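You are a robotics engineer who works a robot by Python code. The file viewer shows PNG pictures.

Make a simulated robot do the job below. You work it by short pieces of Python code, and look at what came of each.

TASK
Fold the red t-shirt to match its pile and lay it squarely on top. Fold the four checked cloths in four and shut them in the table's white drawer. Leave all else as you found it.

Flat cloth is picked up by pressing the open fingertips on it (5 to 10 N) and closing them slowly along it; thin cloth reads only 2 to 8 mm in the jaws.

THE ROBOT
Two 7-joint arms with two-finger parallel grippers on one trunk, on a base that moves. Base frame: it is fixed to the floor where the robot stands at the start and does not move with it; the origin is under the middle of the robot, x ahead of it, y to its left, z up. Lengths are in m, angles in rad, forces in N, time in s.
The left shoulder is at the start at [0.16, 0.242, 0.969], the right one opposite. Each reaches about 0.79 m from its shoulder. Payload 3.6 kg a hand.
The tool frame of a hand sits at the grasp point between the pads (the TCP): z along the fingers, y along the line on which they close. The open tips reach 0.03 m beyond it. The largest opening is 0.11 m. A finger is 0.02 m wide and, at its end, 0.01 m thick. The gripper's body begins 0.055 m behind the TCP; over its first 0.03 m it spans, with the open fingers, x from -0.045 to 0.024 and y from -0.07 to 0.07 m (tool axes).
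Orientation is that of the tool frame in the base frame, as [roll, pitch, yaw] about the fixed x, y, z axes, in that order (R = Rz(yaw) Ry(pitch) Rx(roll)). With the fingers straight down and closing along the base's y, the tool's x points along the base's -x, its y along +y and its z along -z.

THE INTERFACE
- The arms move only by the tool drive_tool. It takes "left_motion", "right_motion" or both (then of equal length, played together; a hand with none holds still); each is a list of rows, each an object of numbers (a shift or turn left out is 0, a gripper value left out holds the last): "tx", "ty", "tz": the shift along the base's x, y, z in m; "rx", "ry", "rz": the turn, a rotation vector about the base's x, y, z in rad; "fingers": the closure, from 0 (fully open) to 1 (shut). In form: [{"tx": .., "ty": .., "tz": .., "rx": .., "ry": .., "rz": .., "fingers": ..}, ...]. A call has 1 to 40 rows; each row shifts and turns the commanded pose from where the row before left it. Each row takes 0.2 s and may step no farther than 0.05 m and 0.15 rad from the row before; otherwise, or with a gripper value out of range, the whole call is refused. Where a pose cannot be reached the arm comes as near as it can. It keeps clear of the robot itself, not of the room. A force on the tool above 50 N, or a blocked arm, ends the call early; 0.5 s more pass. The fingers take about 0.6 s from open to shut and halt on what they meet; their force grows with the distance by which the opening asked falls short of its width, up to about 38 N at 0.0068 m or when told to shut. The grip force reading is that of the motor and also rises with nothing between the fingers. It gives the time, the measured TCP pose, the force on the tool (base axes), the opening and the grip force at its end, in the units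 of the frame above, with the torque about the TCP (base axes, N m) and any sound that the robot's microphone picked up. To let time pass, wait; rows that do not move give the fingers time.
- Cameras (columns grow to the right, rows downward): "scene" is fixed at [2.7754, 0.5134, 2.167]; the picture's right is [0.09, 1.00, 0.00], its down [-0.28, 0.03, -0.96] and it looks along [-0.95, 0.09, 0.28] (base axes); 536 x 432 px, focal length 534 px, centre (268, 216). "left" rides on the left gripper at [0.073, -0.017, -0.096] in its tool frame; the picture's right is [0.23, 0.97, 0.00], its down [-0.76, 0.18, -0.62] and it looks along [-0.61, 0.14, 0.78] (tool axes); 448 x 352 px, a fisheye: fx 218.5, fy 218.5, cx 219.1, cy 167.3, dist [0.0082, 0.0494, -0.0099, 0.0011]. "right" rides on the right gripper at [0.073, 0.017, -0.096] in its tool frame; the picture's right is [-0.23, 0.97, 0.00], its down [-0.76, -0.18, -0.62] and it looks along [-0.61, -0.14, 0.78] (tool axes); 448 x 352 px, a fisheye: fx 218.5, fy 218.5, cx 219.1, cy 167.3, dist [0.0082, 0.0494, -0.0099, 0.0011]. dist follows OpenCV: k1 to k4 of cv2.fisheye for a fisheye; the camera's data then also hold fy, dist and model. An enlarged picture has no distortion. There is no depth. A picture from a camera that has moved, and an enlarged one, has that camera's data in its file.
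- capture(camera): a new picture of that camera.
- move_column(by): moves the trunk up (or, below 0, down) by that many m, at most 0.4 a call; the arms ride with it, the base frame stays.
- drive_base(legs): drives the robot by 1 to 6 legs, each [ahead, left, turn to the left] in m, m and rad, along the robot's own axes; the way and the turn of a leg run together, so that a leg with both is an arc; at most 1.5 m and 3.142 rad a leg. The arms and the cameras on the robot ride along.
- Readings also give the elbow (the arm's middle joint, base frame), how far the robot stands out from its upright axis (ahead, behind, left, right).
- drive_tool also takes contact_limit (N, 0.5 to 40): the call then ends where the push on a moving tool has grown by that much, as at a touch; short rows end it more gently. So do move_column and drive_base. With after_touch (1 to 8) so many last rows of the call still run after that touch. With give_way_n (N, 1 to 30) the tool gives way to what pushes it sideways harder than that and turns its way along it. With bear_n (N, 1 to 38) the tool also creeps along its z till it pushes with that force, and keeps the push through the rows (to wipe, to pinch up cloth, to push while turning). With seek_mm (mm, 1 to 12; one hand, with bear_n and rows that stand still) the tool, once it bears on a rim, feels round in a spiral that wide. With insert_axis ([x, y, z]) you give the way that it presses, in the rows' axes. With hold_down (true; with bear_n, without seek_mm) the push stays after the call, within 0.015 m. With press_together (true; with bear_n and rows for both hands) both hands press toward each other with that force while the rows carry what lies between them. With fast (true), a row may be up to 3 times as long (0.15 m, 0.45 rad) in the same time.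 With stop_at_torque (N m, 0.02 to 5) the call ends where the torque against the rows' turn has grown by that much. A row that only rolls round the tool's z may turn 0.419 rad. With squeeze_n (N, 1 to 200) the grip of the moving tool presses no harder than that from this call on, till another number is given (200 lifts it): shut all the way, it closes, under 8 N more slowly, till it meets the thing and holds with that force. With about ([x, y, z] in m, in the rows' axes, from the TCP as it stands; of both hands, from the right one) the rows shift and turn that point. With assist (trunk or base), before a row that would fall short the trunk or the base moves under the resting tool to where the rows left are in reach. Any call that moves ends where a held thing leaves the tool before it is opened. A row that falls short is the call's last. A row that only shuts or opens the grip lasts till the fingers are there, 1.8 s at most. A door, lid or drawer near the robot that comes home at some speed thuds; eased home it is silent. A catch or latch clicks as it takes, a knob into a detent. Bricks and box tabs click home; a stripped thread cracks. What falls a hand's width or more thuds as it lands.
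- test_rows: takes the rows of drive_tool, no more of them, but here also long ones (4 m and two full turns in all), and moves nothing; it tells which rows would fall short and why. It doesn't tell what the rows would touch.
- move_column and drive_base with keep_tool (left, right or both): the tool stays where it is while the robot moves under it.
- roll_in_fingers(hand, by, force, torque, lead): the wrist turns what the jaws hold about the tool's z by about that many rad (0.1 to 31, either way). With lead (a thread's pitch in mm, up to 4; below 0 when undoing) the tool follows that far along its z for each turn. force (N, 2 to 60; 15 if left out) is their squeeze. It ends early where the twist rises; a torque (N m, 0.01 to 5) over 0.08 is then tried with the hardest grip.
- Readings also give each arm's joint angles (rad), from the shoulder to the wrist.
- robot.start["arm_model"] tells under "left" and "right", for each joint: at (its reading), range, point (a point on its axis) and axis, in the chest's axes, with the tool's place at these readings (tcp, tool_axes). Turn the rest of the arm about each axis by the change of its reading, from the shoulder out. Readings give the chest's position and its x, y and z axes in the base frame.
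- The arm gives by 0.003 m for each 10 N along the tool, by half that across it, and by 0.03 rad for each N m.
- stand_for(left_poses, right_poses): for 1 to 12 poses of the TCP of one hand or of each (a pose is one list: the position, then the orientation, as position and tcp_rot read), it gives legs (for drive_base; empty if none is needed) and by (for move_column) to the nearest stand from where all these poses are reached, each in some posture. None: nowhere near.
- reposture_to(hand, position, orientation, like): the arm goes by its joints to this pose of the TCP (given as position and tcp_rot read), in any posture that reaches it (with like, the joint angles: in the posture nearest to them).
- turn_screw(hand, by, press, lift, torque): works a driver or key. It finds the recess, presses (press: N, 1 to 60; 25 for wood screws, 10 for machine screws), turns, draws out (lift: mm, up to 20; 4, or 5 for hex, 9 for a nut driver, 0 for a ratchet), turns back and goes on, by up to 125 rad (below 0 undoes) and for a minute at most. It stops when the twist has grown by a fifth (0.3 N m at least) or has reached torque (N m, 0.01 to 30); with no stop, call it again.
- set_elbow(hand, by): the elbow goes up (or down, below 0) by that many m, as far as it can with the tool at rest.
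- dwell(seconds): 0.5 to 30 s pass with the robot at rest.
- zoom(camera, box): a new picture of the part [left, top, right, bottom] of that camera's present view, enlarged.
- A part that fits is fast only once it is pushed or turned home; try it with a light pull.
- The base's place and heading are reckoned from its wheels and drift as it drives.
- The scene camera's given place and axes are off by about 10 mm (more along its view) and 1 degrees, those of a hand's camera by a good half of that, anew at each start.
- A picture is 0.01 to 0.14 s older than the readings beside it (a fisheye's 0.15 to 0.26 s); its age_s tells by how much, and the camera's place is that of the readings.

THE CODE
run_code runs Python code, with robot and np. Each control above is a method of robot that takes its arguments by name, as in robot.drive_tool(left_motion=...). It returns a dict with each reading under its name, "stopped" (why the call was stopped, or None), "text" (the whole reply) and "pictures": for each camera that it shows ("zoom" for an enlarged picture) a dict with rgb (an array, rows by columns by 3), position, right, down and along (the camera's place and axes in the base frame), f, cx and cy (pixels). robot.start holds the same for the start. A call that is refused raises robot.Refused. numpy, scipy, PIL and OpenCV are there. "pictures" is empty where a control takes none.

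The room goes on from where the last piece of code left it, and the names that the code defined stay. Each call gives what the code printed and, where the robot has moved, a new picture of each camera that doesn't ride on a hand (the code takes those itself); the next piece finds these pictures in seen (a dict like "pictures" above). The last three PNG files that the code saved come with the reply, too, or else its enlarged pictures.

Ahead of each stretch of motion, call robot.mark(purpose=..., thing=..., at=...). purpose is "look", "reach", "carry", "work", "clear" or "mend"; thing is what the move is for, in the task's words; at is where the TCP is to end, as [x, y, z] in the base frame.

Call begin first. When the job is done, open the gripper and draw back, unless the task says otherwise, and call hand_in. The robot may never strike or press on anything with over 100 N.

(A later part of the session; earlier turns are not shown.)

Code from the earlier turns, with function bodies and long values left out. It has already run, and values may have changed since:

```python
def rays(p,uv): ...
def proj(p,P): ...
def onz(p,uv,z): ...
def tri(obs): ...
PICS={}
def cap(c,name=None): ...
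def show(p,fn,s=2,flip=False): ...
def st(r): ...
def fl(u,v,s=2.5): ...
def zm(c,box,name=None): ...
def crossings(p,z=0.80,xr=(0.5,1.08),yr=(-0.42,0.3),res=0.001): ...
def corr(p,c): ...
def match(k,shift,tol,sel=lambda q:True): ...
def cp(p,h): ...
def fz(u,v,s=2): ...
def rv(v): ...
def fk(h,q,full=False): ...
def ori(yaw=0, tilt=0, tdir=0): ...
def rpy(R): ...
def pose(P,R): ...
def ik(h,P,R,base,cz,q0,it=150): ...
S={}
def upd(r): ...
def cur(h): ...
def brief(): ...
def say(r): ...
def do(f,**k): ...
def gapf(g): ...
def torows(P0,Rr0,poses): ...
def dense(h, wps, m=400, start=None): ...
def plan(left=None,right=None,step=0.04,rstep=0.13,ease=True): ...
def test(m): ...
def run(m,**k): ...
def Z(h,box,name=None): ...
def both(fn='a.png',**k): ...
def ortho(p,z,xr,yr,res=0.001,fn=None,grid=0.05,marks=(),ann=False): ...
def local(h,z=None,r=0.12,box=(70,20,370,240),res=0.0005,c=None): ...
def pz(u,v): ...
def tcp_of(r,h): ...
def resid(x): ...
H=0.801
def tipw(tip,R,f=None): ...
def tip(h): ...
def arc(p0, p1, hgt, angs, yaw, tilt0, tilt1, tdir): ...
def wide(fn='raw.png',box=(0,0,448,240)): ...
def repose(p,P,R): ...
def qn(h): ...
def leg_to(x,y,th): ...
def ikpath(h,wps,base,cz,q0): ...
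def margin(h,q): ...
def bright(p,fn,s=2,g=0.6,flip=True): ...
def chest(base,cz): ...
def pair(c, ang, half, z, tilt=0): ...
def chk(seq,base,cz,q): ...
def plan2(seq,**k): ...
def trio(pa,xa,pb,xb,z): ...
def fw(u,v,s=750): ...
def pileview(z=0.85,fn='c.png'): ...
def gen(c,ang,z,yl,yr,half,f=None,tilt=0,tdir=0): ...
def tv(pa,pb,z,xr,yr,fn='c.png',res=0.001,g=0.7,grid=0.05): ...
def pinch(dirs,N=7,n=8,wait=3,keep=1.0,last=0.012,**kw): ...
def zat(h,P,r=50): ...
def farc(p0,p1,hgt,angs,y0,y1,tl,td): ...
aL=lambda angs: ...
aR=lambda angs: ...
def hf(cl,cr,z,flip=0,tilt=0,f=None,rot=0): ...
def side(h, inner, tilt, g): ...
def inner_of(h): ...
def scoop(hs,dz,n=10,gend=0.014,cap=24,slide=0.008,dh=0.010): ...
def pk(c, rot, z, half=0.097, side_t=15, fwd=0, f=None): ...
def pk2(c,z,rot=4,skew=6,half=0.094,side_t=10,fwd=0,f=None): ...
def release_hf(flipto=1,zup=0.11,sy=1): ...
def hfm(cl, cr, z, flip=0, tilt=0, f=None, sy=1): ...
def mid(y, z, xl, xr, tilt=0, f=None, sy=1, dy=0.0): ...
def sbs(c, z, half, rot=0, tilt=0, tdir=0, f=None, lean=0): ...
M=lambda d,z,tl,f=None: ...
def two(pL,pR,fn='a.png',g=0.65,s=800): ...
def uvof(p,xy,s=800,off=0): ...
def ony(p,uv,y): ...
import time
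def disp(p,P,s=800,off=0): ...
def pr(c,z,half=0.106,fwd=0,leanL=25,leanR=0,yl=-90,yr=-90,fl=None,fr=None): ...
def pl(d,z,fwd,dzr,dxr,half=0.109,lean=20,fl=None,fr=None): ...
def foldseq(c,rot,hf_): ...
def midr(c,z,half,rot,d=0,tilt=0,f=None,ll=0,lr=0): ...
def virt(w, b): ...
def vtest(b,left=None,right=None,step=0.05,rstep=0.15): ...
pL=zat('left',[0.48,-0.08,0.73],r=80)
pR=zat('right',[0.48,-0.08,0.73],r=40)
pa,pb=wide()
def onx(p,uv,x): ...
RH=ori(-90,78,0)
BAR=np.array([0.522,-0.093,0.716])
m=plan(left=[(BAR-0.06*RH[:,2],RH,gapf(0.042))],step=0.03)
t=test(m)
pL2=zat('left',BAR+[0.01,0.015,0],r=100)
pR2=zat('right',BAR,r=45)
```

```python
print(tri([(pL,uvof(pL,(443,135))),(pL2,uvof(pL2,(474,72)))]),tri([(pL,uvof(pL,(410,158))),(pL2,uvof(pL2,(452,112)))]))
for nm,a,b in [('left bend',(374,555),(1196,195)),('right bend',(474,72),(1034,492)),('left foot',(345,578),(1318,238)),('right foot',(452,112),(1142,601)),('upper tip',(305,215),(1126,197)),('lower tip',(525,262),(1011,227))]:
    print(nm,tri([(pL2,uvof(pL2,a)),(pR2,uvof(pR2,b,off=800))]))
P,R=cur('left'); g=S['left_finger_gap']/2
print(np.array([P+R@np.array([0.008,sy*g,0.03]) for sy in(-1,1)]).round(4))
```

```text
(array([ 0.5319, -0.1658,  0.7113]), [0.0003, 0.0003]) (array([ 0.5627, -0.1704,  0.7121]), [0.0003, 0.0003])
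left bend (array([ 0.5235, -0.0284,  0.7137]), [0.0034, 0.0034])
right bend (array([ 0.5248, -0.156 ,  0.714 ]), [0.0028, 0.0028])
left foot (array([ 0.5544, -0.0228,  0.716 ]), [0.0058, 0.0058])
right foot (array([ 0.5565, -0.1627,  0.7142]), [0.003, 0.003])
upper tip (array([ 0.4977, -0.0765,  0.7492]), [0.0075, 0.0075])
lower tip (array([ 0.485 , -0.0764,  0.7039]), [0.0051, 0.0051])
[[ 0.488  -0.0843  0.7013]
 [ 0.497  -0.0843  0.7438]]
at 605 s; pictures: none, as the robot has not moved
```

```python
m=plan(left=[(np.array([0.513,-0.094,0.7145]),RH,None)],step=0.018); run(m)
do('drive_tool',left_motion=[dict(fingers=1.0)]); brief()
robot.mark(purpose='work',thing='white drawer, pull open',at=[0.25,-0.096,0.715])
r=do('drive_tool',left_motion=[dict(tx=-0.005)]*4,contact_limit=25); brief(); print(r['text'][-300:])
```

```text
left joints allow a turn about the tool's z of: [4.189, -3.142]
left joints allow a turn about the tool's z of: [4.189, -3.142]
left [ 0.5132 -0.094   0.7145] z [ 0.98 -0.   -0.21] yaw -87.6 F [5.0, 0.1, -0.7] gap 0.0098 grip 38.0 q [ 1.5   0.03 -2.16  0.98  0.2  -1.23  1.02] el [0.19 0.09 0.94]
right [ 0.3715 -0.2816  0.9903] z [-0.07 -0.12 -0.99] yaw 150.0 F [0.6, -0.6, -0.3] gap 0.0411 grip 0.2 q [ 2.23  0.37 -1.79  1.31 -1.97  2.13  0.68] el [ 0.18 -0.47  1.16]
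t 606.9 base [-0.2183, -0.1358, -0.012] chest [-0.1155, -0.1342, 1.0653] stopped None
left joints allow a turn about the tool's z of: [4.189, -3.316]
left [ 0.4939 -0.0944  0.7143] z [ 0.98  0.   -0.21] yaw -87.2 F [6.0, -1.4, -0.7] gap 0.0098 grip 38.1 q [ 1.5   0.07 -2.13  1.1   0.21 -1.33  1.03] el [0.19 0.1  0.94]
right [ 0.3715 -0.2817  0.9901] z [-0.07 -0.12 -0.99] yaw 150.0 F [0.6, -0.6, -0.2] gap 0.0411 grip 0.1 q [ 2.23  0.37 -1.79  1.31 -1.97  2.13  0.68] el [ 0.18 -0.47  1.16]
t 608.1 base [-0.2183, -0.1358, -0.012] chest [-0.1154, -0.1343, 1.0652] stopped None
n about the tool's z of: [4.189, -3.316]
trunk travel left (down, up): [-0.179, 0.584]
robot x, y, heading: [-0.2183, -0.1358, -0.012]
stands out: [0.74, 0.3, 0.32, 0.4]
chest position: [-0.1154, -0.1343, 1.0652]
chest axes: [[0.9605, -0.0139, -0.278], [0.0145, 0.9999, 0.0], [0.278, -0.004, 0.9606]]
at 608 s; pictures: scene
```

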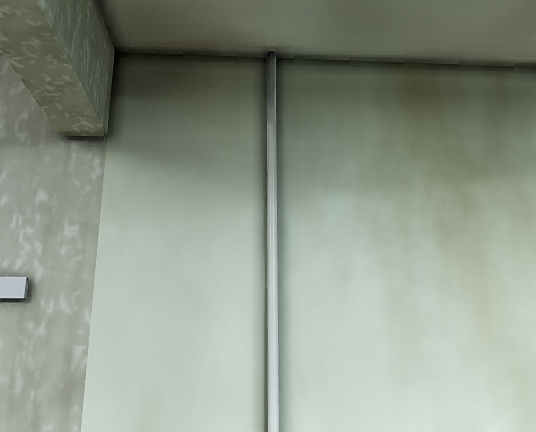

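```python
rows=[dict(tx=-x) for x in(0.008,0.016,0.02,0.02,0.02,0.02,0.02,0.02,0.016,0.01)]
r=do('drive_tool',left_motion=rows,give_way_n=8); brief()
time.sleep(0.5); pa,pb=wide()
pR=zat('right',[0.47,-0.1,0.70],r=100); bright(pR,'a.png',s=2.2,g=1.0)
```

```text
left joints allow a turn about the tool's z of: [4.712, -3.142]
left [ 0.3224 -0.1003  0.7128] z [ 0.98  0.01 -0.21] yaw -87.0 F [6.1, -13.1, -4.0] gap 0.0098 grip 37.5 q [ 1.23  0.28 -1.94  1.72  0.2  -2.    1.05] el [0.15 0.16 0.87]
right [ 0.3715 -0.2826  0.9897] z [-0.07 -0.12 -0.99] yaw 150.0 F [0.5, -0.8, -0.1] gap 0.0411 grip 0.0 q [ 2.23  0.37 -1.79  1.31 -1.97  2.13  0.68] el [ 0.18 -0.46  1.16]
t 610.5 base [-0.2183, -0.1358, -0.012] chest [-0.1153, -0.1354, 1.0652] stopped None
at 611 s; pictures: scene, raw.png, a.png
```

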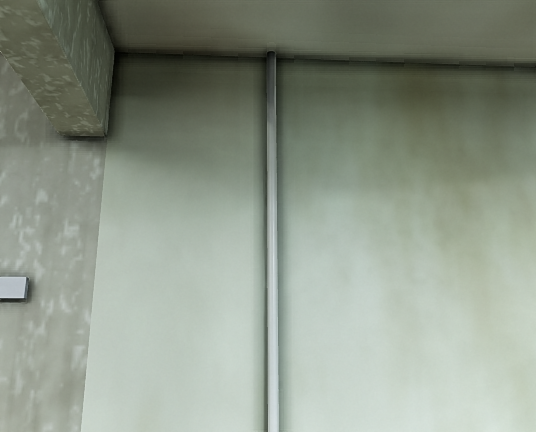

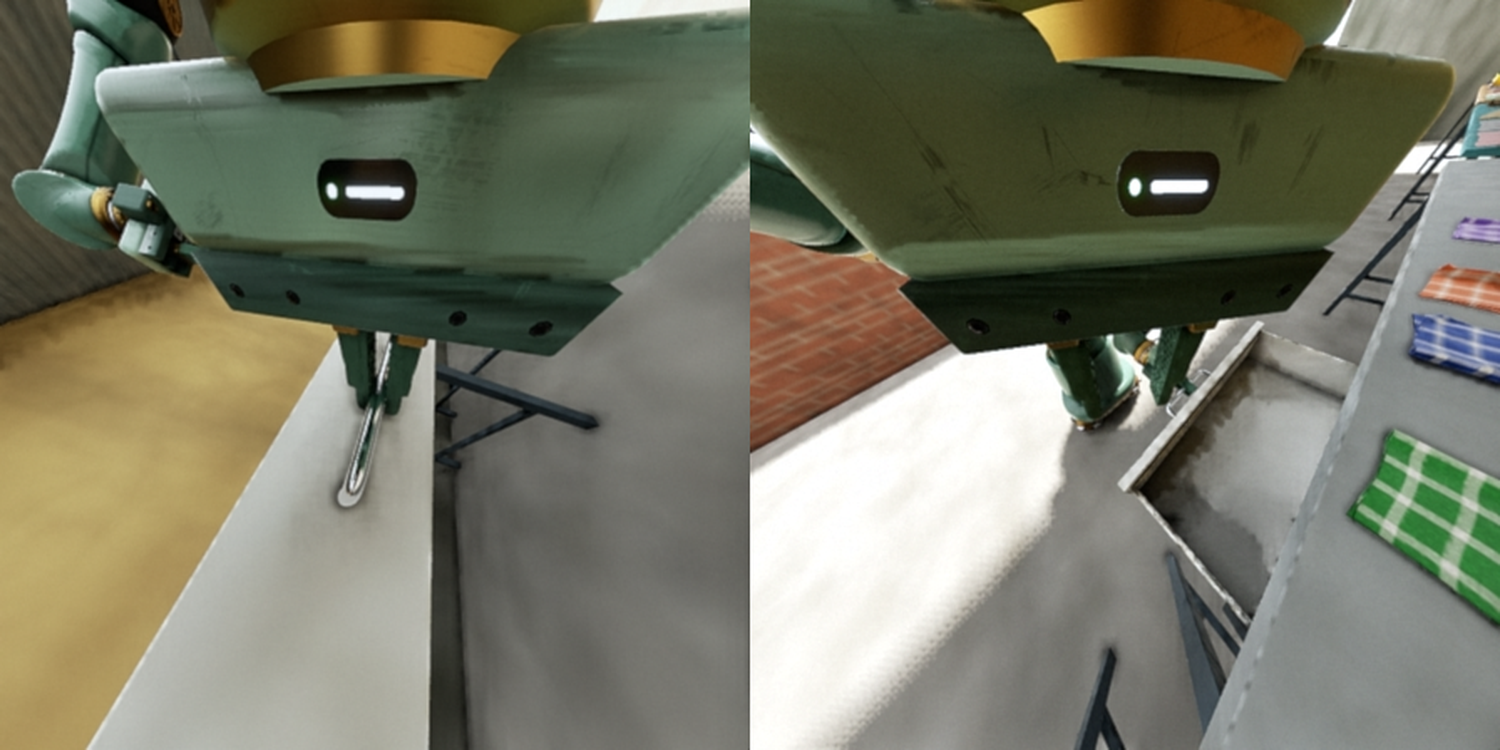

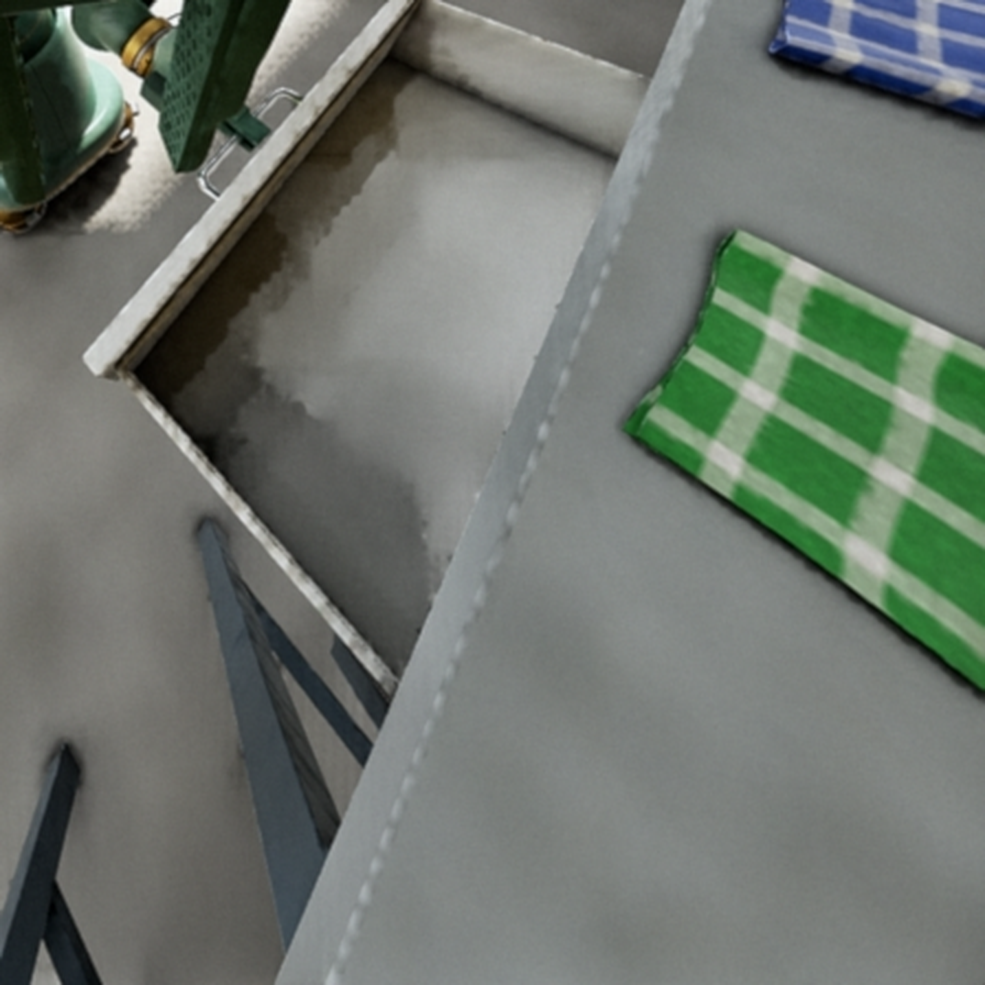

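```python
rows=[dict(tx=-0.011,ty=-0.0012,tz=-0.0003)]*2+[dict(tx=-0.011,ty=-0.0005,tz=-0.0001)]*4
t=test({'left_motion':rows})
r=do('drive_tool',left_motion=rows,contact_limit=20); brief()
time.sleep(0.5); pa,pb=wide()
pR=zat('right',[0.43,-0.1,0.70],r=100); bright(pR,'a.png',s=2.2,g=1.0)
```

```text
6 rows: every row is in reach
left joints allow a turn about the tool's z of: [5.061, -3.142]
left [ 0.2577 -0.1026  0.7125] z [ 0.98  0.03 -0.22] yaw -87.1 F [6.2, -9.6, -0.4] gap 0.0098 grip 37.9 q [ 1.08  0.29 -1.9   1.85  0.18 -2.22  1.07] el [0.12 0.17 0.84]
right [ 0.3714 -0.2823  0.9897] z [-0.07 -0.12 -0.99] yaw 150.0 F [0.4, -0.6, -0.2] gap 0.0411 grip 0.1 q [ 2.23  0.37 -1.79  1.31 -1.97  2.13  0.68] el [ 0.18 -0.46  1.16]
t 613.6 base [-0.2183, -0.1358, -0.012] chest [-0.1154, -0.135, 1.0653] stopped None
at 614 s; pictures: scene, raw.png, a.png
```

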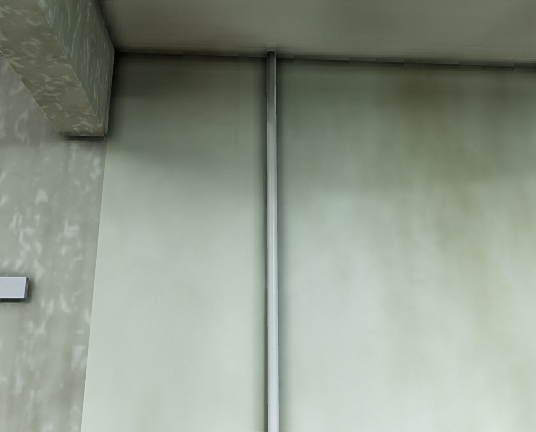

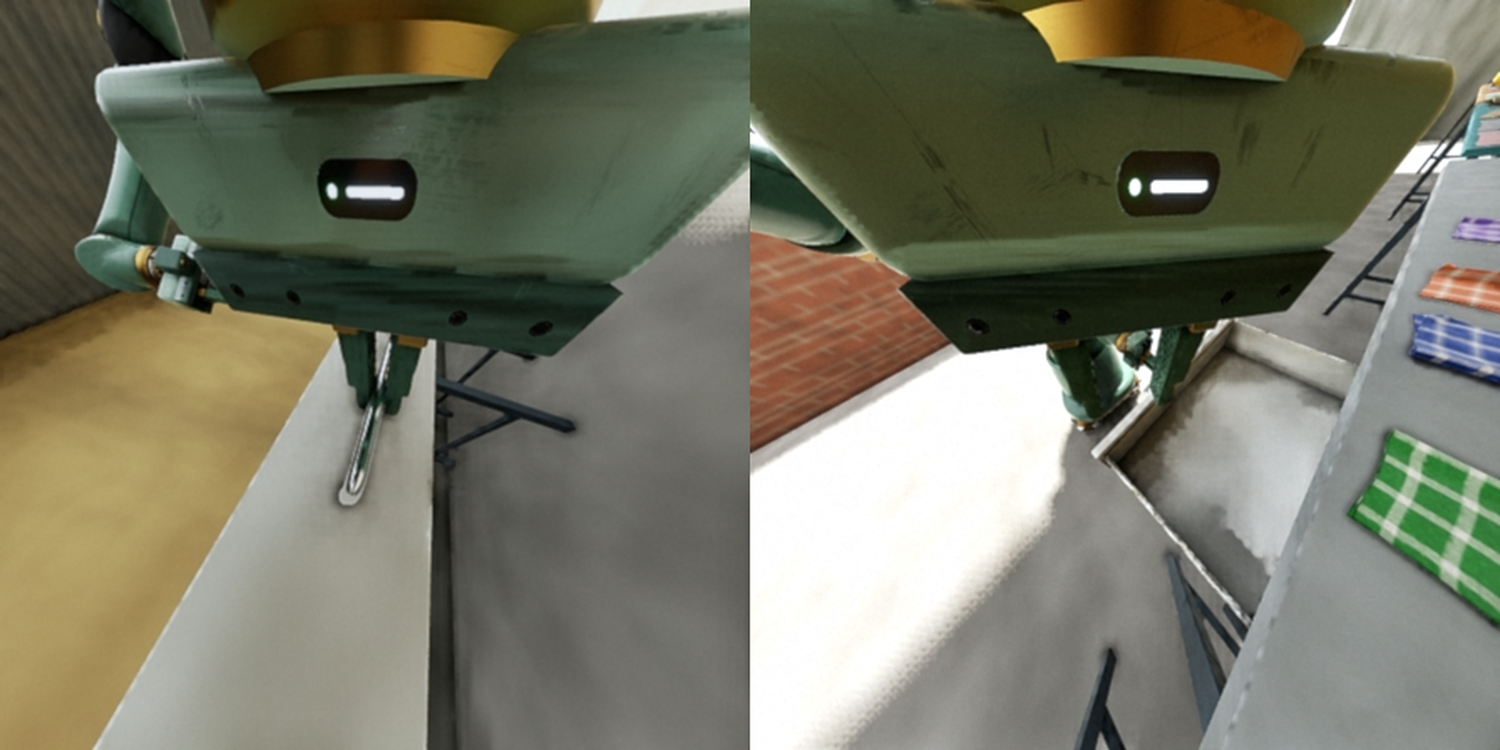

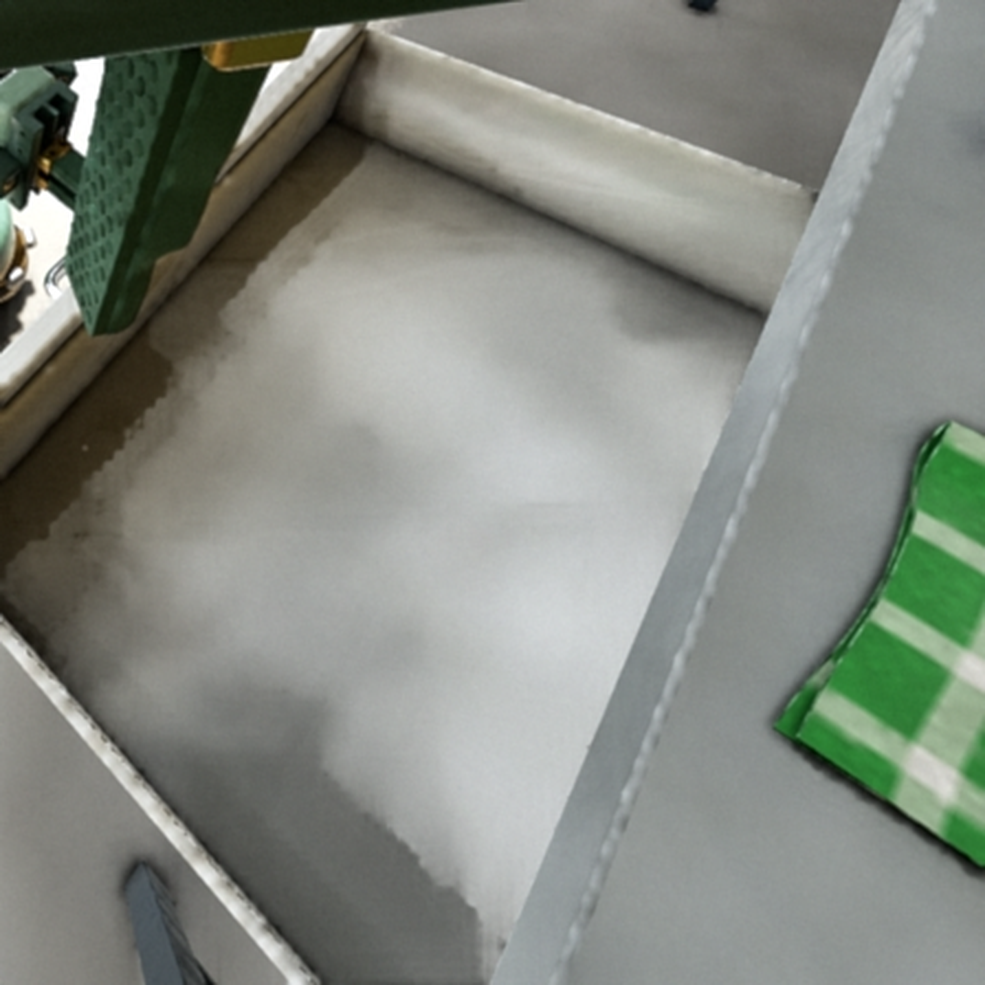

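```python
PICS['drawR']=pR; PICS['drawRw']=pb
ZF=0.675
qL0=[1.6,0.27,-1.12,0.93,2.08,-2.01,-0.29]; qR0=S['right_joint angles']
def laypath(x,y0,zf,yaw,f=None,tl=35):
    return [tipw([x,y0+d,zf+z],ori(yaw,t_,-90),f) for d,z,t_ in((0,0.135,0),(0.035,0.106,10),(0.08,0.078,20),(0.12,0.044,28),(0.145,0.016,tl))]
for b in((0.06,-0.02,0.0),(0.06,-0.06,0.0)):
  for cz in(1.065,1.0,0.96):
    print(b,cz)
    for h,q0,py,yp,y0,yl in(('left',qL0,0.23,-90,-0.15,0),('right',qR0,-0.09,90,-0.30,180),('right',qR0,-0.09,-90,-0.30,180)):
        wp=[tipw([0.66,py,H+0.15],ori(yp)),tipw([0.735,py,H+0.006],ori(yp)),tipw([0.72,py,H+0.14],ori(yp)),tipw([0.55,(py+y0)/2,H+0.16],ori((yp+yl)/2 if abs(yp-yl)<180 else -135)),tipw([0.44,y0,H+0.1],ori(yl))]+laypath(0.44,y0,ZF,yl)
        o=ikpath(h,wp,b,cz,q0); print('  ',h,yp,[(float(round(v[0],3)),float(round(margin(h,v[1]),2))) for v in o])
```

```text
(0.06, -0.02, 0.0) 1.065
   left -90 [(0.0, 0.37), (0.0, 0.68), (0.0, 0.34), (0.0, 0.31), (0.0, 0.21), (0.0, 0.18), (0.0, 0.41), (0.0, 0.42), (0.0, 0.34), (0.0, 0.36)]
   right 90 [(0.0, 0.66), (0.0, 0.46), (0.0, 0.49), (0.0, 0.6), (0.0, 0.1), (0.0, 0.08), (0.0, 0.1), (0.0, 0.22), (0.0, 0.39), (0.0, 0.4)]
   right -90 [(0.0, 0.65), (0.0, 0.44), (0.0, 0.47), (0.0, 0.6), (0.0, 0.1), (0.0, 0.08), (0.0, 0.1), (0.0, 0.22), (0.0, 0.41), (0.0, 0.45)]
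(0.06, -0.02, 0.0) 1.0
   left -90 [(0.0, 0.11), (0.0, 0.46), (0.0, 0.22), (0.0, 0.1), (0.0, 0.17), (0.0, 0.16), (0.0, 0.36), (0.0, 0.29), (0.0, 0.16), (0.0, 0.14)]
   right 90 [(0.0, 0.63), (0.0, 0.57), (0.0, 0.53), (0.0, 0.56), (0.0, 0.09), (0.009, 0.02), (0.012, 0.02), (0.0, 0.07), (0.0, 0.24), (0.0, 0.41)]
   right -90 [(0.0, 0.52), (0.0, 0.55), (0.0, 0.51), (0.0, 0.42), (0.0, 0.09), (0.009, 0.02), (0.012, 0.02), (0.0, 0.07), (0.0, 0.24), (0.0, 0.41)]
(0.06, -0.02, 0.0) 0.96
   left -90 [(0.0, 0.02), (0.0, 0.52), (0.0, 0.12), (0.011, 0.02), (0.0, 0.02), (0.0, 0.16), (0.0, 0.36), (0.0, 0.23), (0.0, 0.08), (0.0, 0.03)]
   right 90 [(0.0, 0.52), (0.0, 0.61), (0.0, 0.54), (0.0, 0.41), (0.0, 0.12), (0.015, 0.02), (0.023, 0.02), (0.004, 0.02), (0.0, 0.16), (0.0, 0.32)]
   right -90 [(0.0, 0.38), (0.0, 0.59), (0.0, 0.44), (0.0, 0.27), (0.0, 0.12), (0.015, 0.02), (0.023, 0.02), (0.004, 0.02), (0.0, 0.16), (0.0, 0.32)]
(0.06, -0.06, 0.0) 1.065
   left -90 [(0.0, 0.37), (0.0, 0.68), (0.0, 0.32), (0.0, 0.3), (0.0, 0.34), (0.0, 0.31), (0.0, 0.5), (0.0, 0.33), (0.0, 0.28), (0.0, 0.32)]
   right 90 [(0.0, 0.55), (0.0, 0.3), (0.0, 0.34), (0.0, 0.64), (0.0, 0.09), (0.0, 0.07), (0.0, 0.13), (0.0, 0.29), (0.0, 0.44), (0.0, 0.42)]
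   right -90 [(0.0, 0.53), (0.0, 0.28), (0.0, 0.33), (0.0, 0.64), (0.0, 0.09), (0.0, 0.07), (0.0, 0.13), (0.0, 0.29), (0.0, 0.5), (0.0, 0.41)]
(0.06, -0.06, 0.0) 1.0
   left -90 [(0.0, 0.1), (0.0, 0.44), (0.0, 0.19), (0.0, 0.09), (0.0, 0.21), (0.0, 0.28), (0.0, 0.4), (0.0, 0.19), (0.0, 0.09), (0.0, 0.1)]
   right 90 [(0.0, 0.56), (0.0, 0.44), (0.0, 0.4), (0.0, 0.59), (0.0, 0.08), (0.011, 0.02), (0.004, 0.02), (0.0, 0.15), (0.0, 0.34), (0.0, 0.44)]
   right -90 [(0.0, 0.53), (0.0, 0.43), (0.0, 0.38), (0.0, 0.46), (0.0, 0.08), (0.011, 0.02), (0.004, 0.02), (0.0, 0.15), (0.0, 0.34), (0.0, 0.42)]
(0.06, -0.06, 0.0) 0.96
   left -90 [(0.0, 0.02), (0.0, 0.52), (0.0, 0.12), (0.014, 0.02), (0.0, 0.02), (0.0, 0.26), (0.0, 0.32), (0.0, 0.13), (0.004, 0.02), (0.01, 0.02)]
   right 90 [(0.0, 0.53), (0.0, 0.49), (0.0, 0.41), (0.0, 0.44), (0.0, 0.11), (0.018, 0.02), (0.014, 0.02), (0.0, 0.08), (0.0, 0.26), (0.0, 0.43)]
   right -90 [(0.0, 0.4), (0.0, 0.47), (0.0, 0.39), (0.0, 0.32), (0.0, 0.11), (0.018, 0.02), (0.014, 0.02), (0.0, 0.08), (0.0, 0.26), (0.0, 0.41)]
at 614 s; pictures: none, as the robot has not moved
```

```python
robot.mark(purpose='clear',thing='handle of the white drawer',at=[0.36,0.11,1.03])
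P,R=cur('left'); bx,by,bt=S['robot x, y, heading']
L=[(P-0.04*R[:,2]+[0,0,0.002],R,gapf(0.04)),(P+[-0.055,0.02,0.07],ori(-90,66,0),gapf(0.045)),(np.array([0.25,0.02,0.92]),ori(-90,35,0),gapf(0.055)),(np.array([bx+0.58,by+0.25,1.0]),ori(-90,5,0),gapf(0.055))]
Pr,Rr=cur('right'); Pe=np.array([bx+0.58,by-0.09,1.0])
Rw=[(Pr+(Pe-Pr)*u,ori(150-60*u,8*(1-u),-120),gapf(0.055)) for u in(0.15,0.35,0.7,1.0)]
do('drive_tool',left_motion=[dict(fingers=gapf(0.04))])
m=plan(left=L,right=Rw,step=0.035,rstep=0.13); t=test(m)
if 'every row' in t['text']: run(m); brief()
time.sleep(0.5); pa,pb=wide()
```

```text
left joints allow a turn about the tool's z of: [5.061, -3.142]
15 rows: left hand would fall short: row 4, 5, 6, 7, 8, 9 (row 4: the arm would meet the robot's body; short by 0.027 m and 0.07 rad; another posture of the arm reaches the last pose; with assist the robot looks for a place from which the rows are in reach)
at 616 s; pictures: scene, raw.png
```

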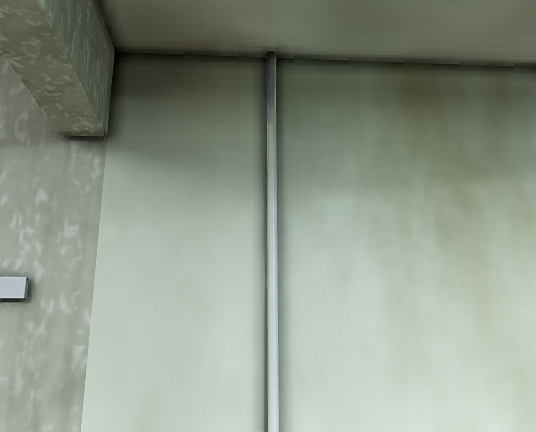

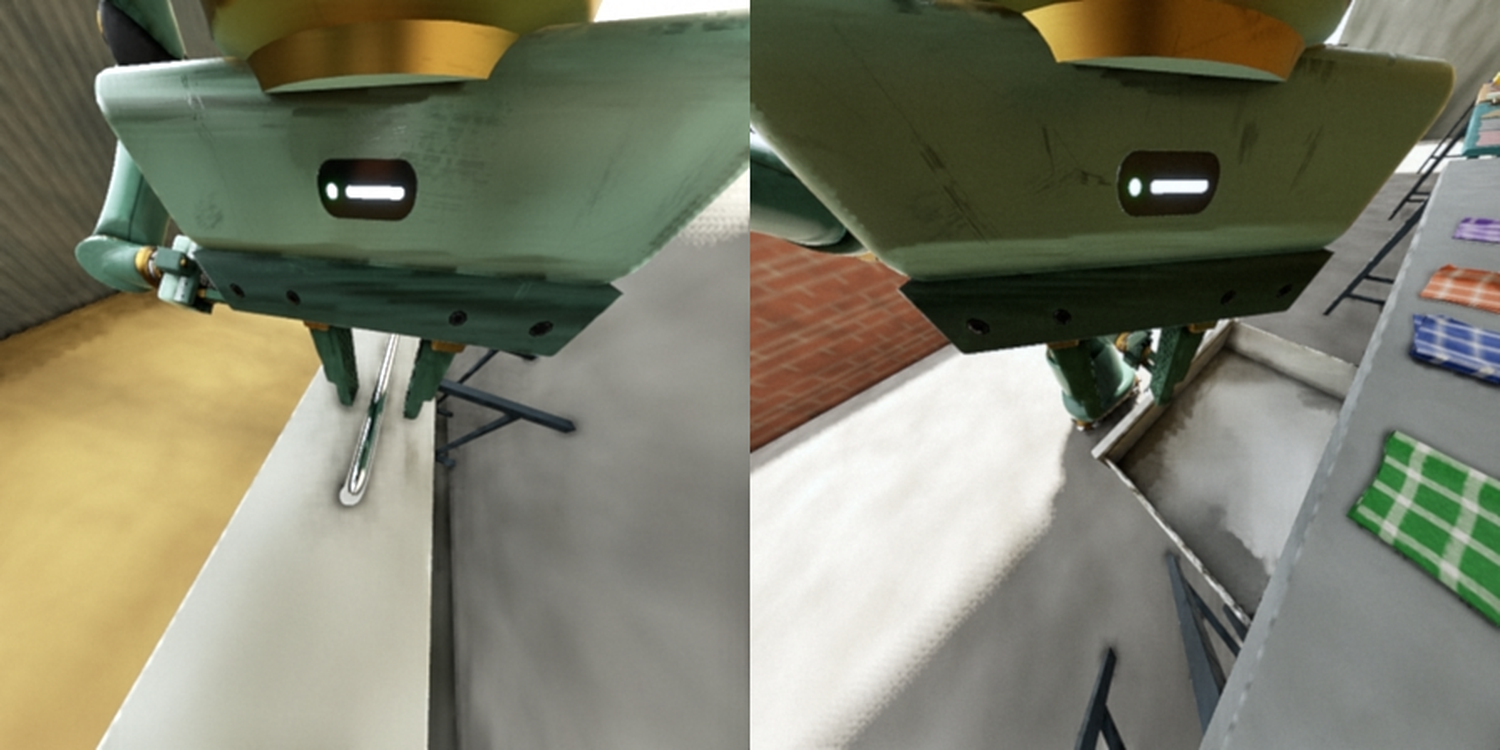

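```python
P,R=cur('left'); ok=None
for back,t1,dy1,p2,t2,p3,t3 in [(0.035,72,0.01,(-0.03,0.05,0.05),50,(0.27,0.03,0.90),20),(0.033,68,0.01,(-0.025,0.04,0.05),35,(0.28,0.03,0.88),10),(0.035,72,0.015,(-0.03,0.09,0.04),55,(0.27,0.08,0.88),30),(0.035,75,0.015,(-0.025,0.12,0.03),65,(0.28,0.12,0.86),45)]:
    L=[(P-back*R[:,2]+[0,dy1,0.002],ori(-90,t1,0),gapf(0.04)),(P+p2,ori(-90,t2,0),gapf(0.045)),(np.array(p3),ori(-90,t3,0),gapf(0.055)),(np.array([bx+0.58,by+0.25,1.0]),ori(-90,5,0),gapf(0.055))]
    m=plan(left=L,right=Rw,step=0.035,rstep=0.13); t=test(m)
    if 'every row' in t['text'] and ok is None: ok=m; Lok=L
print(ok is not None)
```

```text
15 rows: every row is in reach
17 rows: every row is in reach
15 rows: every row is in reach
16 rows: left hand would fall short: row 9 (row 9: joint 4 at its end (1 is at the shoulder); short by 0.023 m and 0.035 rad; another posture of the arm reaches the last pose; with assist the robot looks for a place from which the rows are in reach)
True
at 616 s; pictures: scene
```

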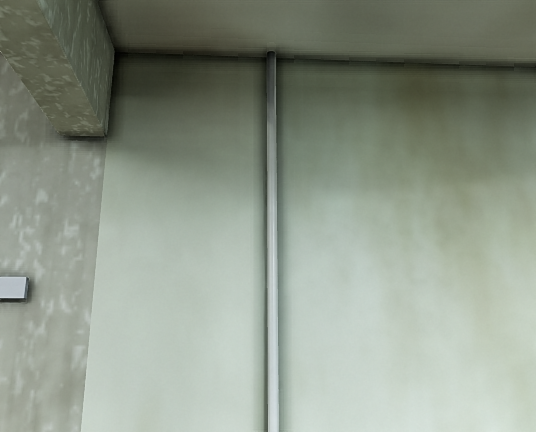

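```python
run(ok); brief()
time.sleep(0.5); pa,pb=wide()
PICS['drA']=pa; PICS['drB']=pb
tv(pa,pb,0.76,(0.22,0.66),(-0.42,0.24),'c.png',res=0.0007,g=1.0)
```

```text
left joints allow a turn about the tool's z of: [3.491, -3.491] | right joints allow a turn about the tool's z of: [1.571, -4.887]
left [0.3617 0.1148 1.0001] z [ 0.09 -0.   -1.  ] yaw -90.6 F [0.7, -0.4, -0.2] gap 0.0538 grip 0.0 q [ 1.89  0.77 -1.2   1.62  2.48 -2.44  0.21] el [0.15 0.3  1.08]
right [ 0.3615 -0.2258  0.9996] z [-0.  0. -1.] yaw 89.9 F [1.0, -0.3, -0.8] gap 0.055 grip 0.0 q [ 2.12  0.34 -1.56  1.36 -2.08  2.13  1.87] el [ 0.19 -0.46  1.14]
t 619.0 base [-0.2184, -0.1358, -0.012] chest [-0.116, -0.1343, 1.0652] stopped None
at 619 s; pictures: scene, raw.png, c.png
```

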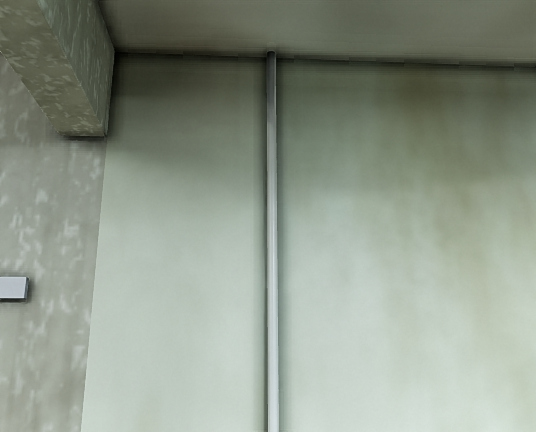

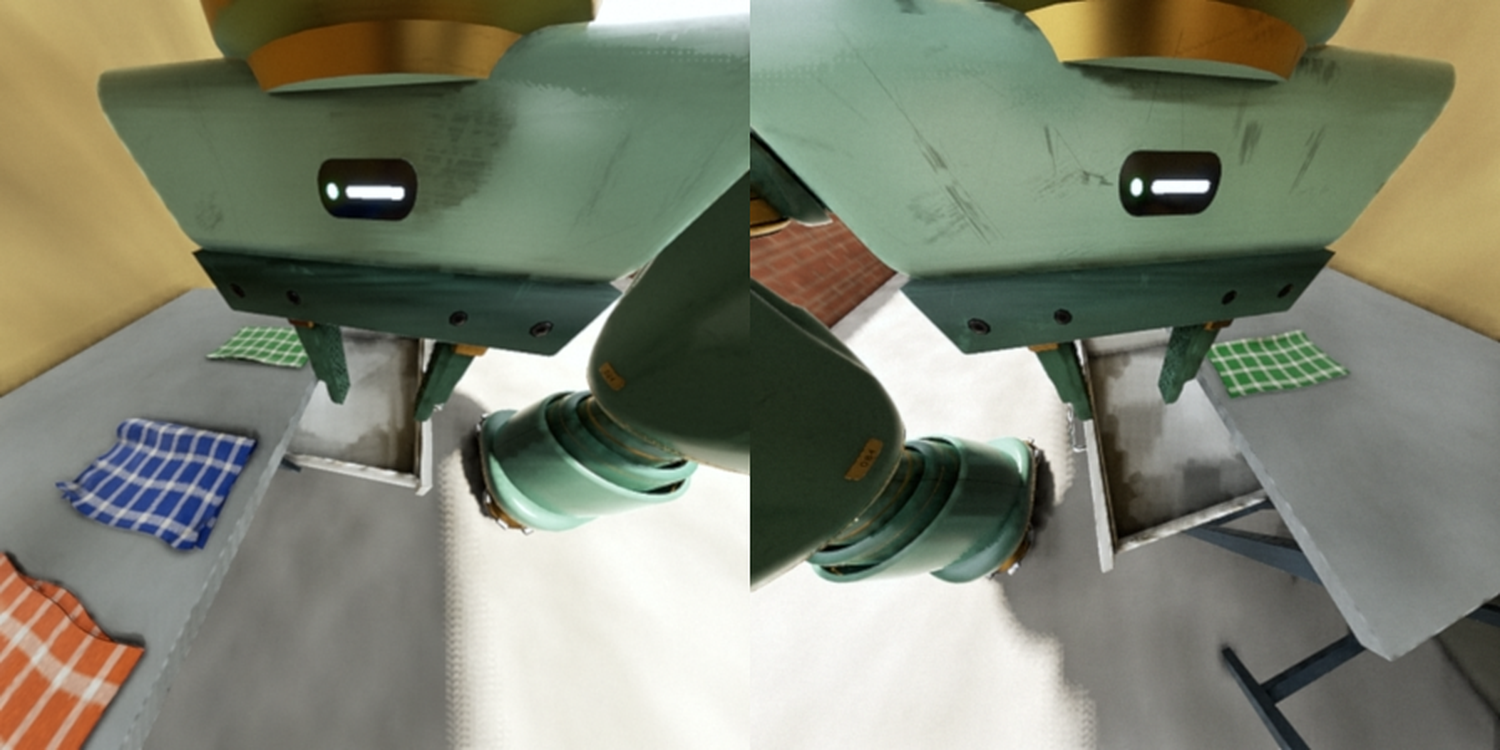

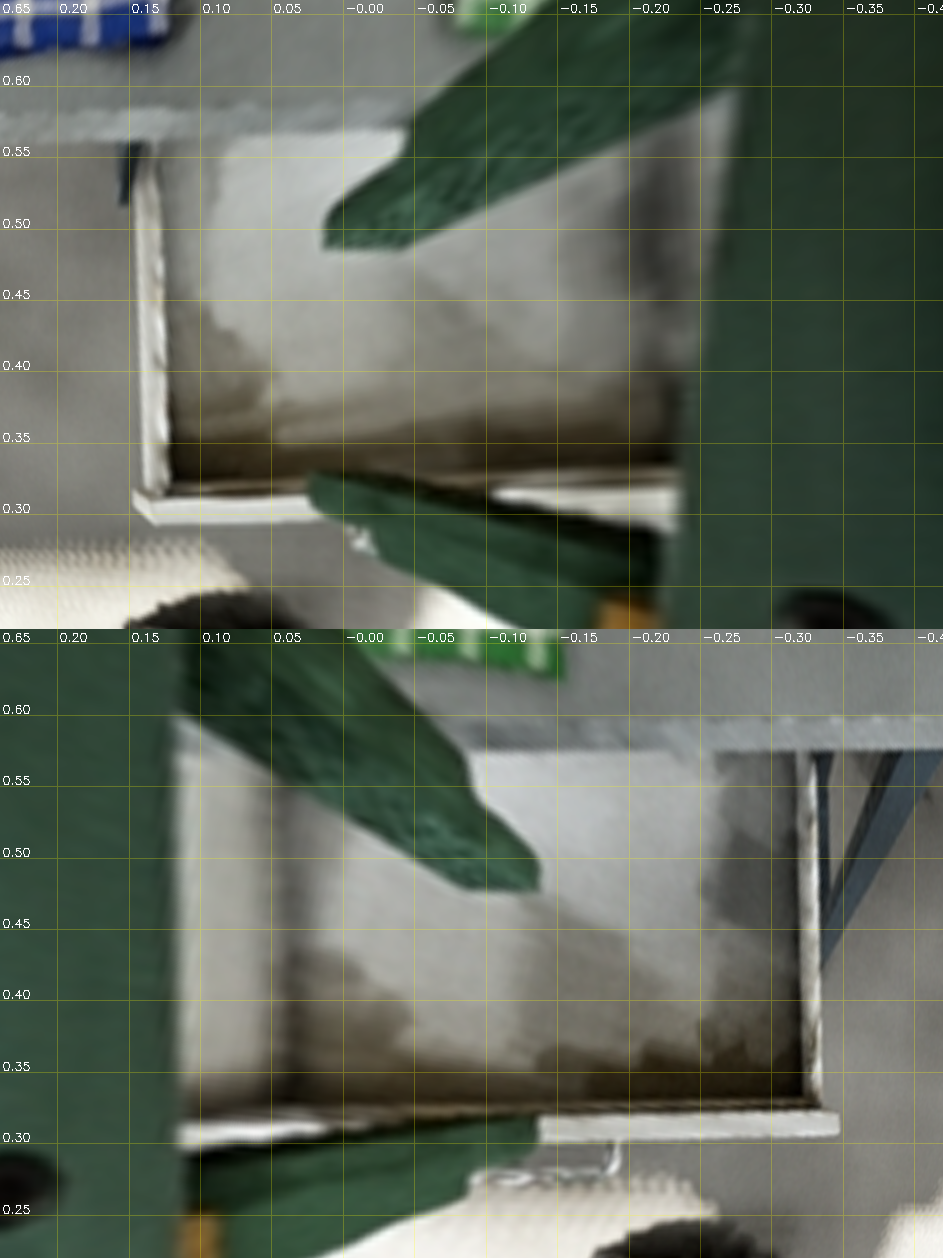

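```python
P,R=cur('left')
for xy in[(195,252),(237,308),(553,355),(622,290),(200,245),(612,278),(105,110),(100,75),(750,160)]:
    d=rays(pa,uvof(pa,xy,s=750))[0]; dt=R.T@d; ct=R.T@(pa['position']-P)
    print(xy,[(ct+dt*(x-ct[0])/dt[0]).round(3) for x in(0.024,0.035)])
tv(pa,pb,H,(0.52,0.95),(-0.25,0.55),'c.png',res=0.0008,g=0.9)
```

```text
(195, 252) [array([ 0.024,  0.054, -0.076]), array([ 0.035,  0.038, -0.08 ])]
(237, 308) [array([ 0.024,  0.052, -0.058]), array([ 0.035,  0.037, -0.066])]
(553, 355) [array([ 0.024, -0.056, -0.056]), array([ 0.035, -0.046, -0.065])]
(622, 290) [array([ 0.024, -0.055, -0.075]), array([ 0.035, -0.046, -0.079])]
(200, 245) [array([ 0.024,  0.05 , -0.078]), array([ 0.035,  0.035, -0.081])]
(612, 278) [array([ 0.024, -0.052, -0.077]), array([ 0.035, -0.043, -0.081])]
(105, 110) [array([ 0.024,  0.052, -0.1  ]), array([ 0.035,  0.037, -0.098])]
(100, 75) [array([ 0.024,  0.048, -0.103]), array([ 0.035,  0.034, -0.101])]
(750, 160) [array([ 0.024, -0.054, -0.093]), array([ 0.035, -0.044, -0.093])]
at 619 s; pictures: c.png
```

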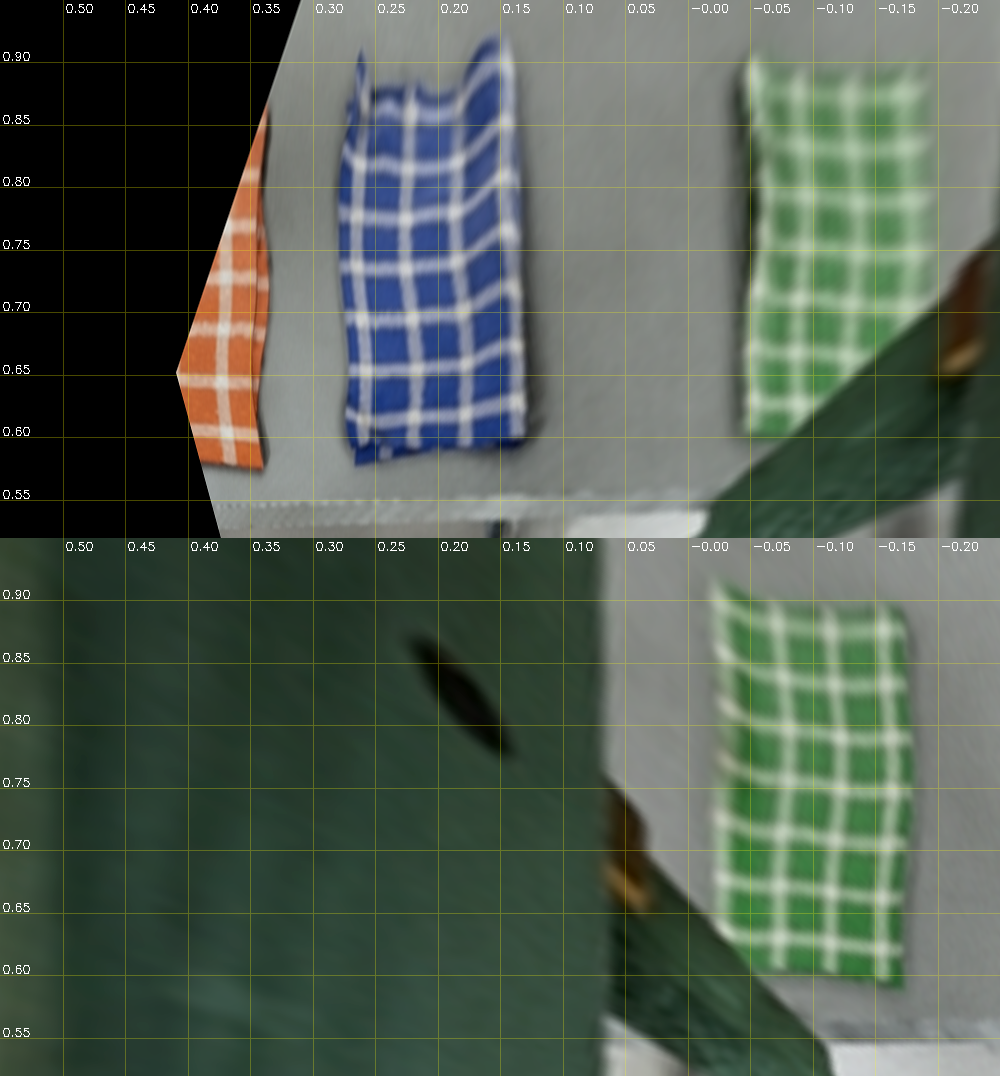

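```python
robot.mark(purpose='reach',thing='green and blue checked cloths, their middles',at=[0.735,0.05,H+0.036])
do('drive_base',legs=[leg_to(0.055,-0.025,0.012)]); brief()
time.sleep(0.5); pa,pb=wide()
tv(pa,pb,H,(0.50,0.95),(-0.25,0.55),'c.png',res=0.0008,g=0.9)
```

```text
left [0.6201 0.238  1.0003] z [ 0.1  0.  -1. ] yaw -89.0 F [0.5, 0.1, -0.3] gap 0.0538 grip 0.0 q [ 1.88  0.77 -1.2   1.62  2.48 -2.44  0.21] el [0.41 0.42 1.08]
right [ 0.629  -0.1029  1.    ] z [-0. -0. -1.] yaw 91.5 F [0.5, -0.3, -0.4] gap 0.055 grip 0.0 q [ 2.12  0.34 -1.56  1.36 -2.08  2.13  1.87] el [ 0.46 -0.34  1.14]
t 624.0 base [0.0479, -0.0267, 0.01] chest [0.1494, -0.0242, 1.0654] stopped None
at 624 s; pictures: scene, raw.png, c.png
```

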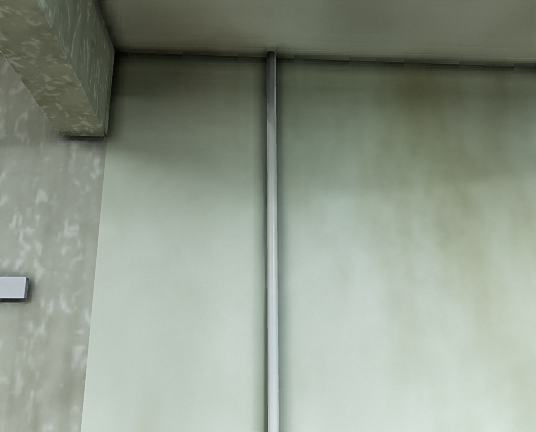

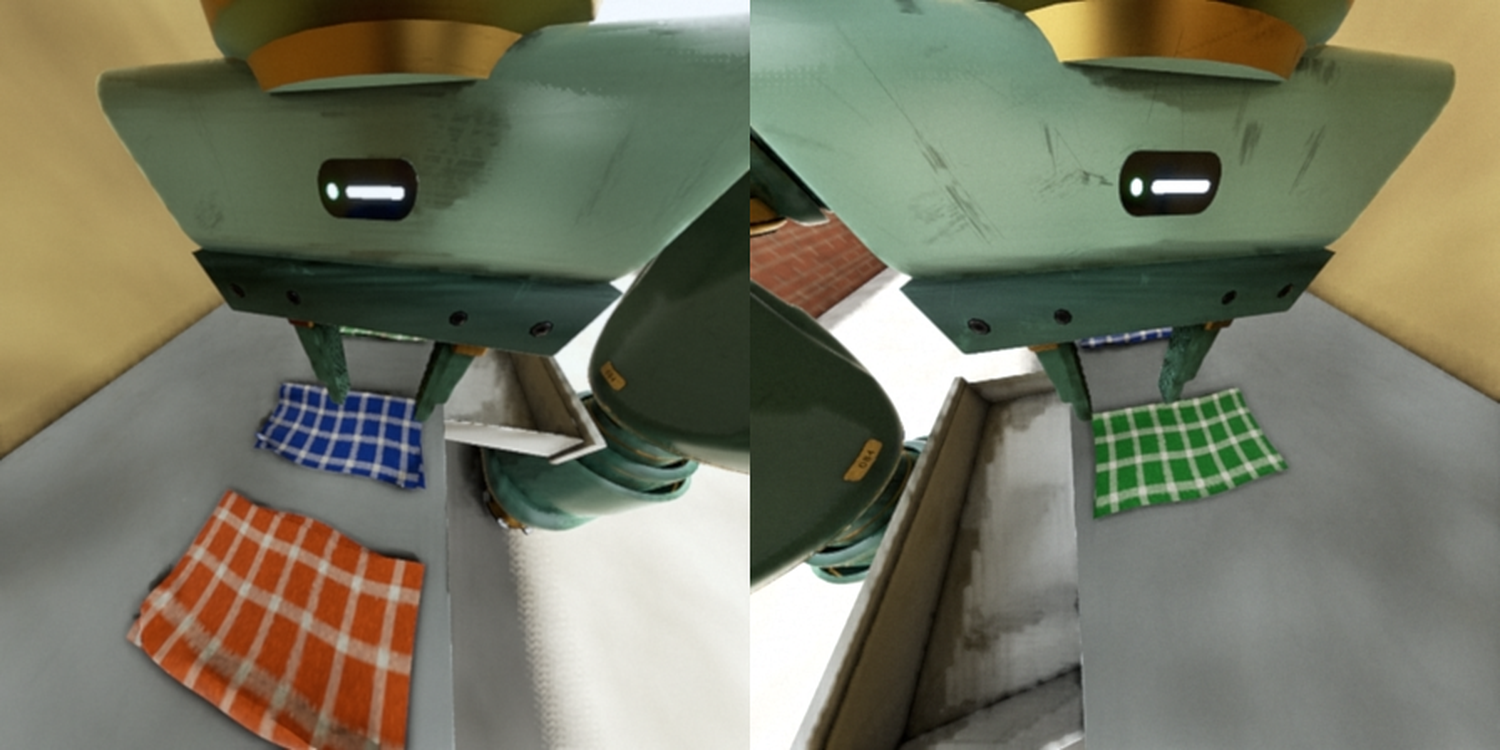

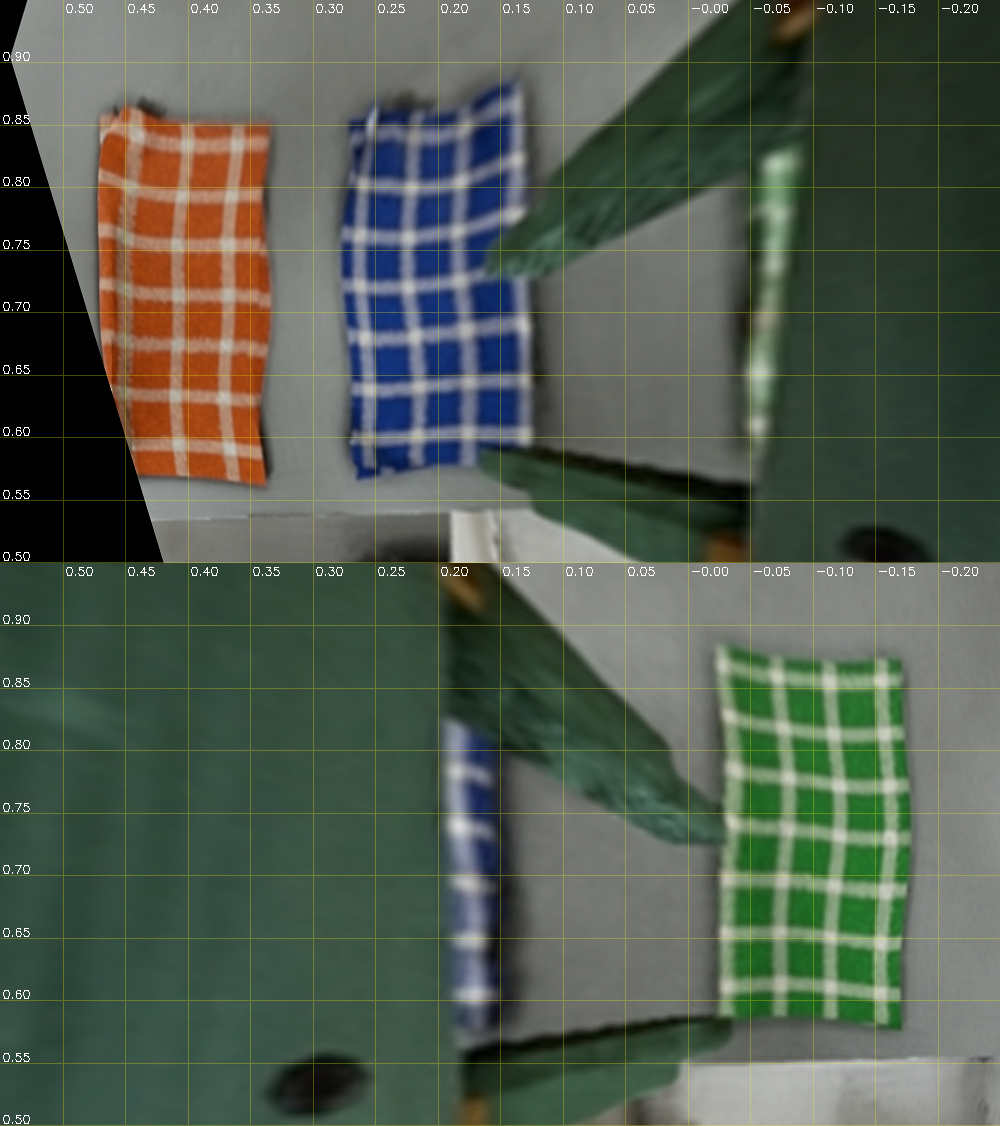

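```python
f=gapf(0.064)
m=plan(left=[tipw([0.705,0.208,H+0.08],ori(-89),f),tipw([0.717,0.204,H+0.025],ori(-89),f)],right=[tipw([0.715,-0.10,H+0.08],ori(89),f),tipw([0.727,-0.099,H+0.025],ori(89),f)],step=0.03); t=test(m)
if 'every row' in t['text']: run(m); brief()
time.sleep(0.5); pa,pb=both('a.png',r=0.16,res=0.0005,box=(20,10,428,240))
```

```text
8 rows: every row is in reach
left joints allow a turn about the tool's z of: [2.793, -3.491] | right joints allow a turn about the tool's z of: [1.396, -4.712]
left [0.7171 0.2038 0.8562] z [ 0.  0. -1.] yaw -88.9 F [0.2, 0.1, 0.1] gap 0.0637 grip 0.1 q [ 1.6   0.4  -1.07  1.02  1.95 -2.22 -0.25] el [0.46 0.32 1.  ]
right [ 0.7267 -0.0998  0.8562] z [-0. -0. -1.] yaw 89.0 F [0.4, -0.5, -0.2] gap 0.0643 grip 0.1 q [ 1.85  0.08 -1.63  0.76 -2.12  1.85  1.68] el [ 0.48 -0.26  1.06]
t 626.6 base [0.0478, -0.0267, 0.01] chest [0.1497, -0.0244, 1.0653] stopped None
at 627 s; pictures: scene, a.png, raw.png
```

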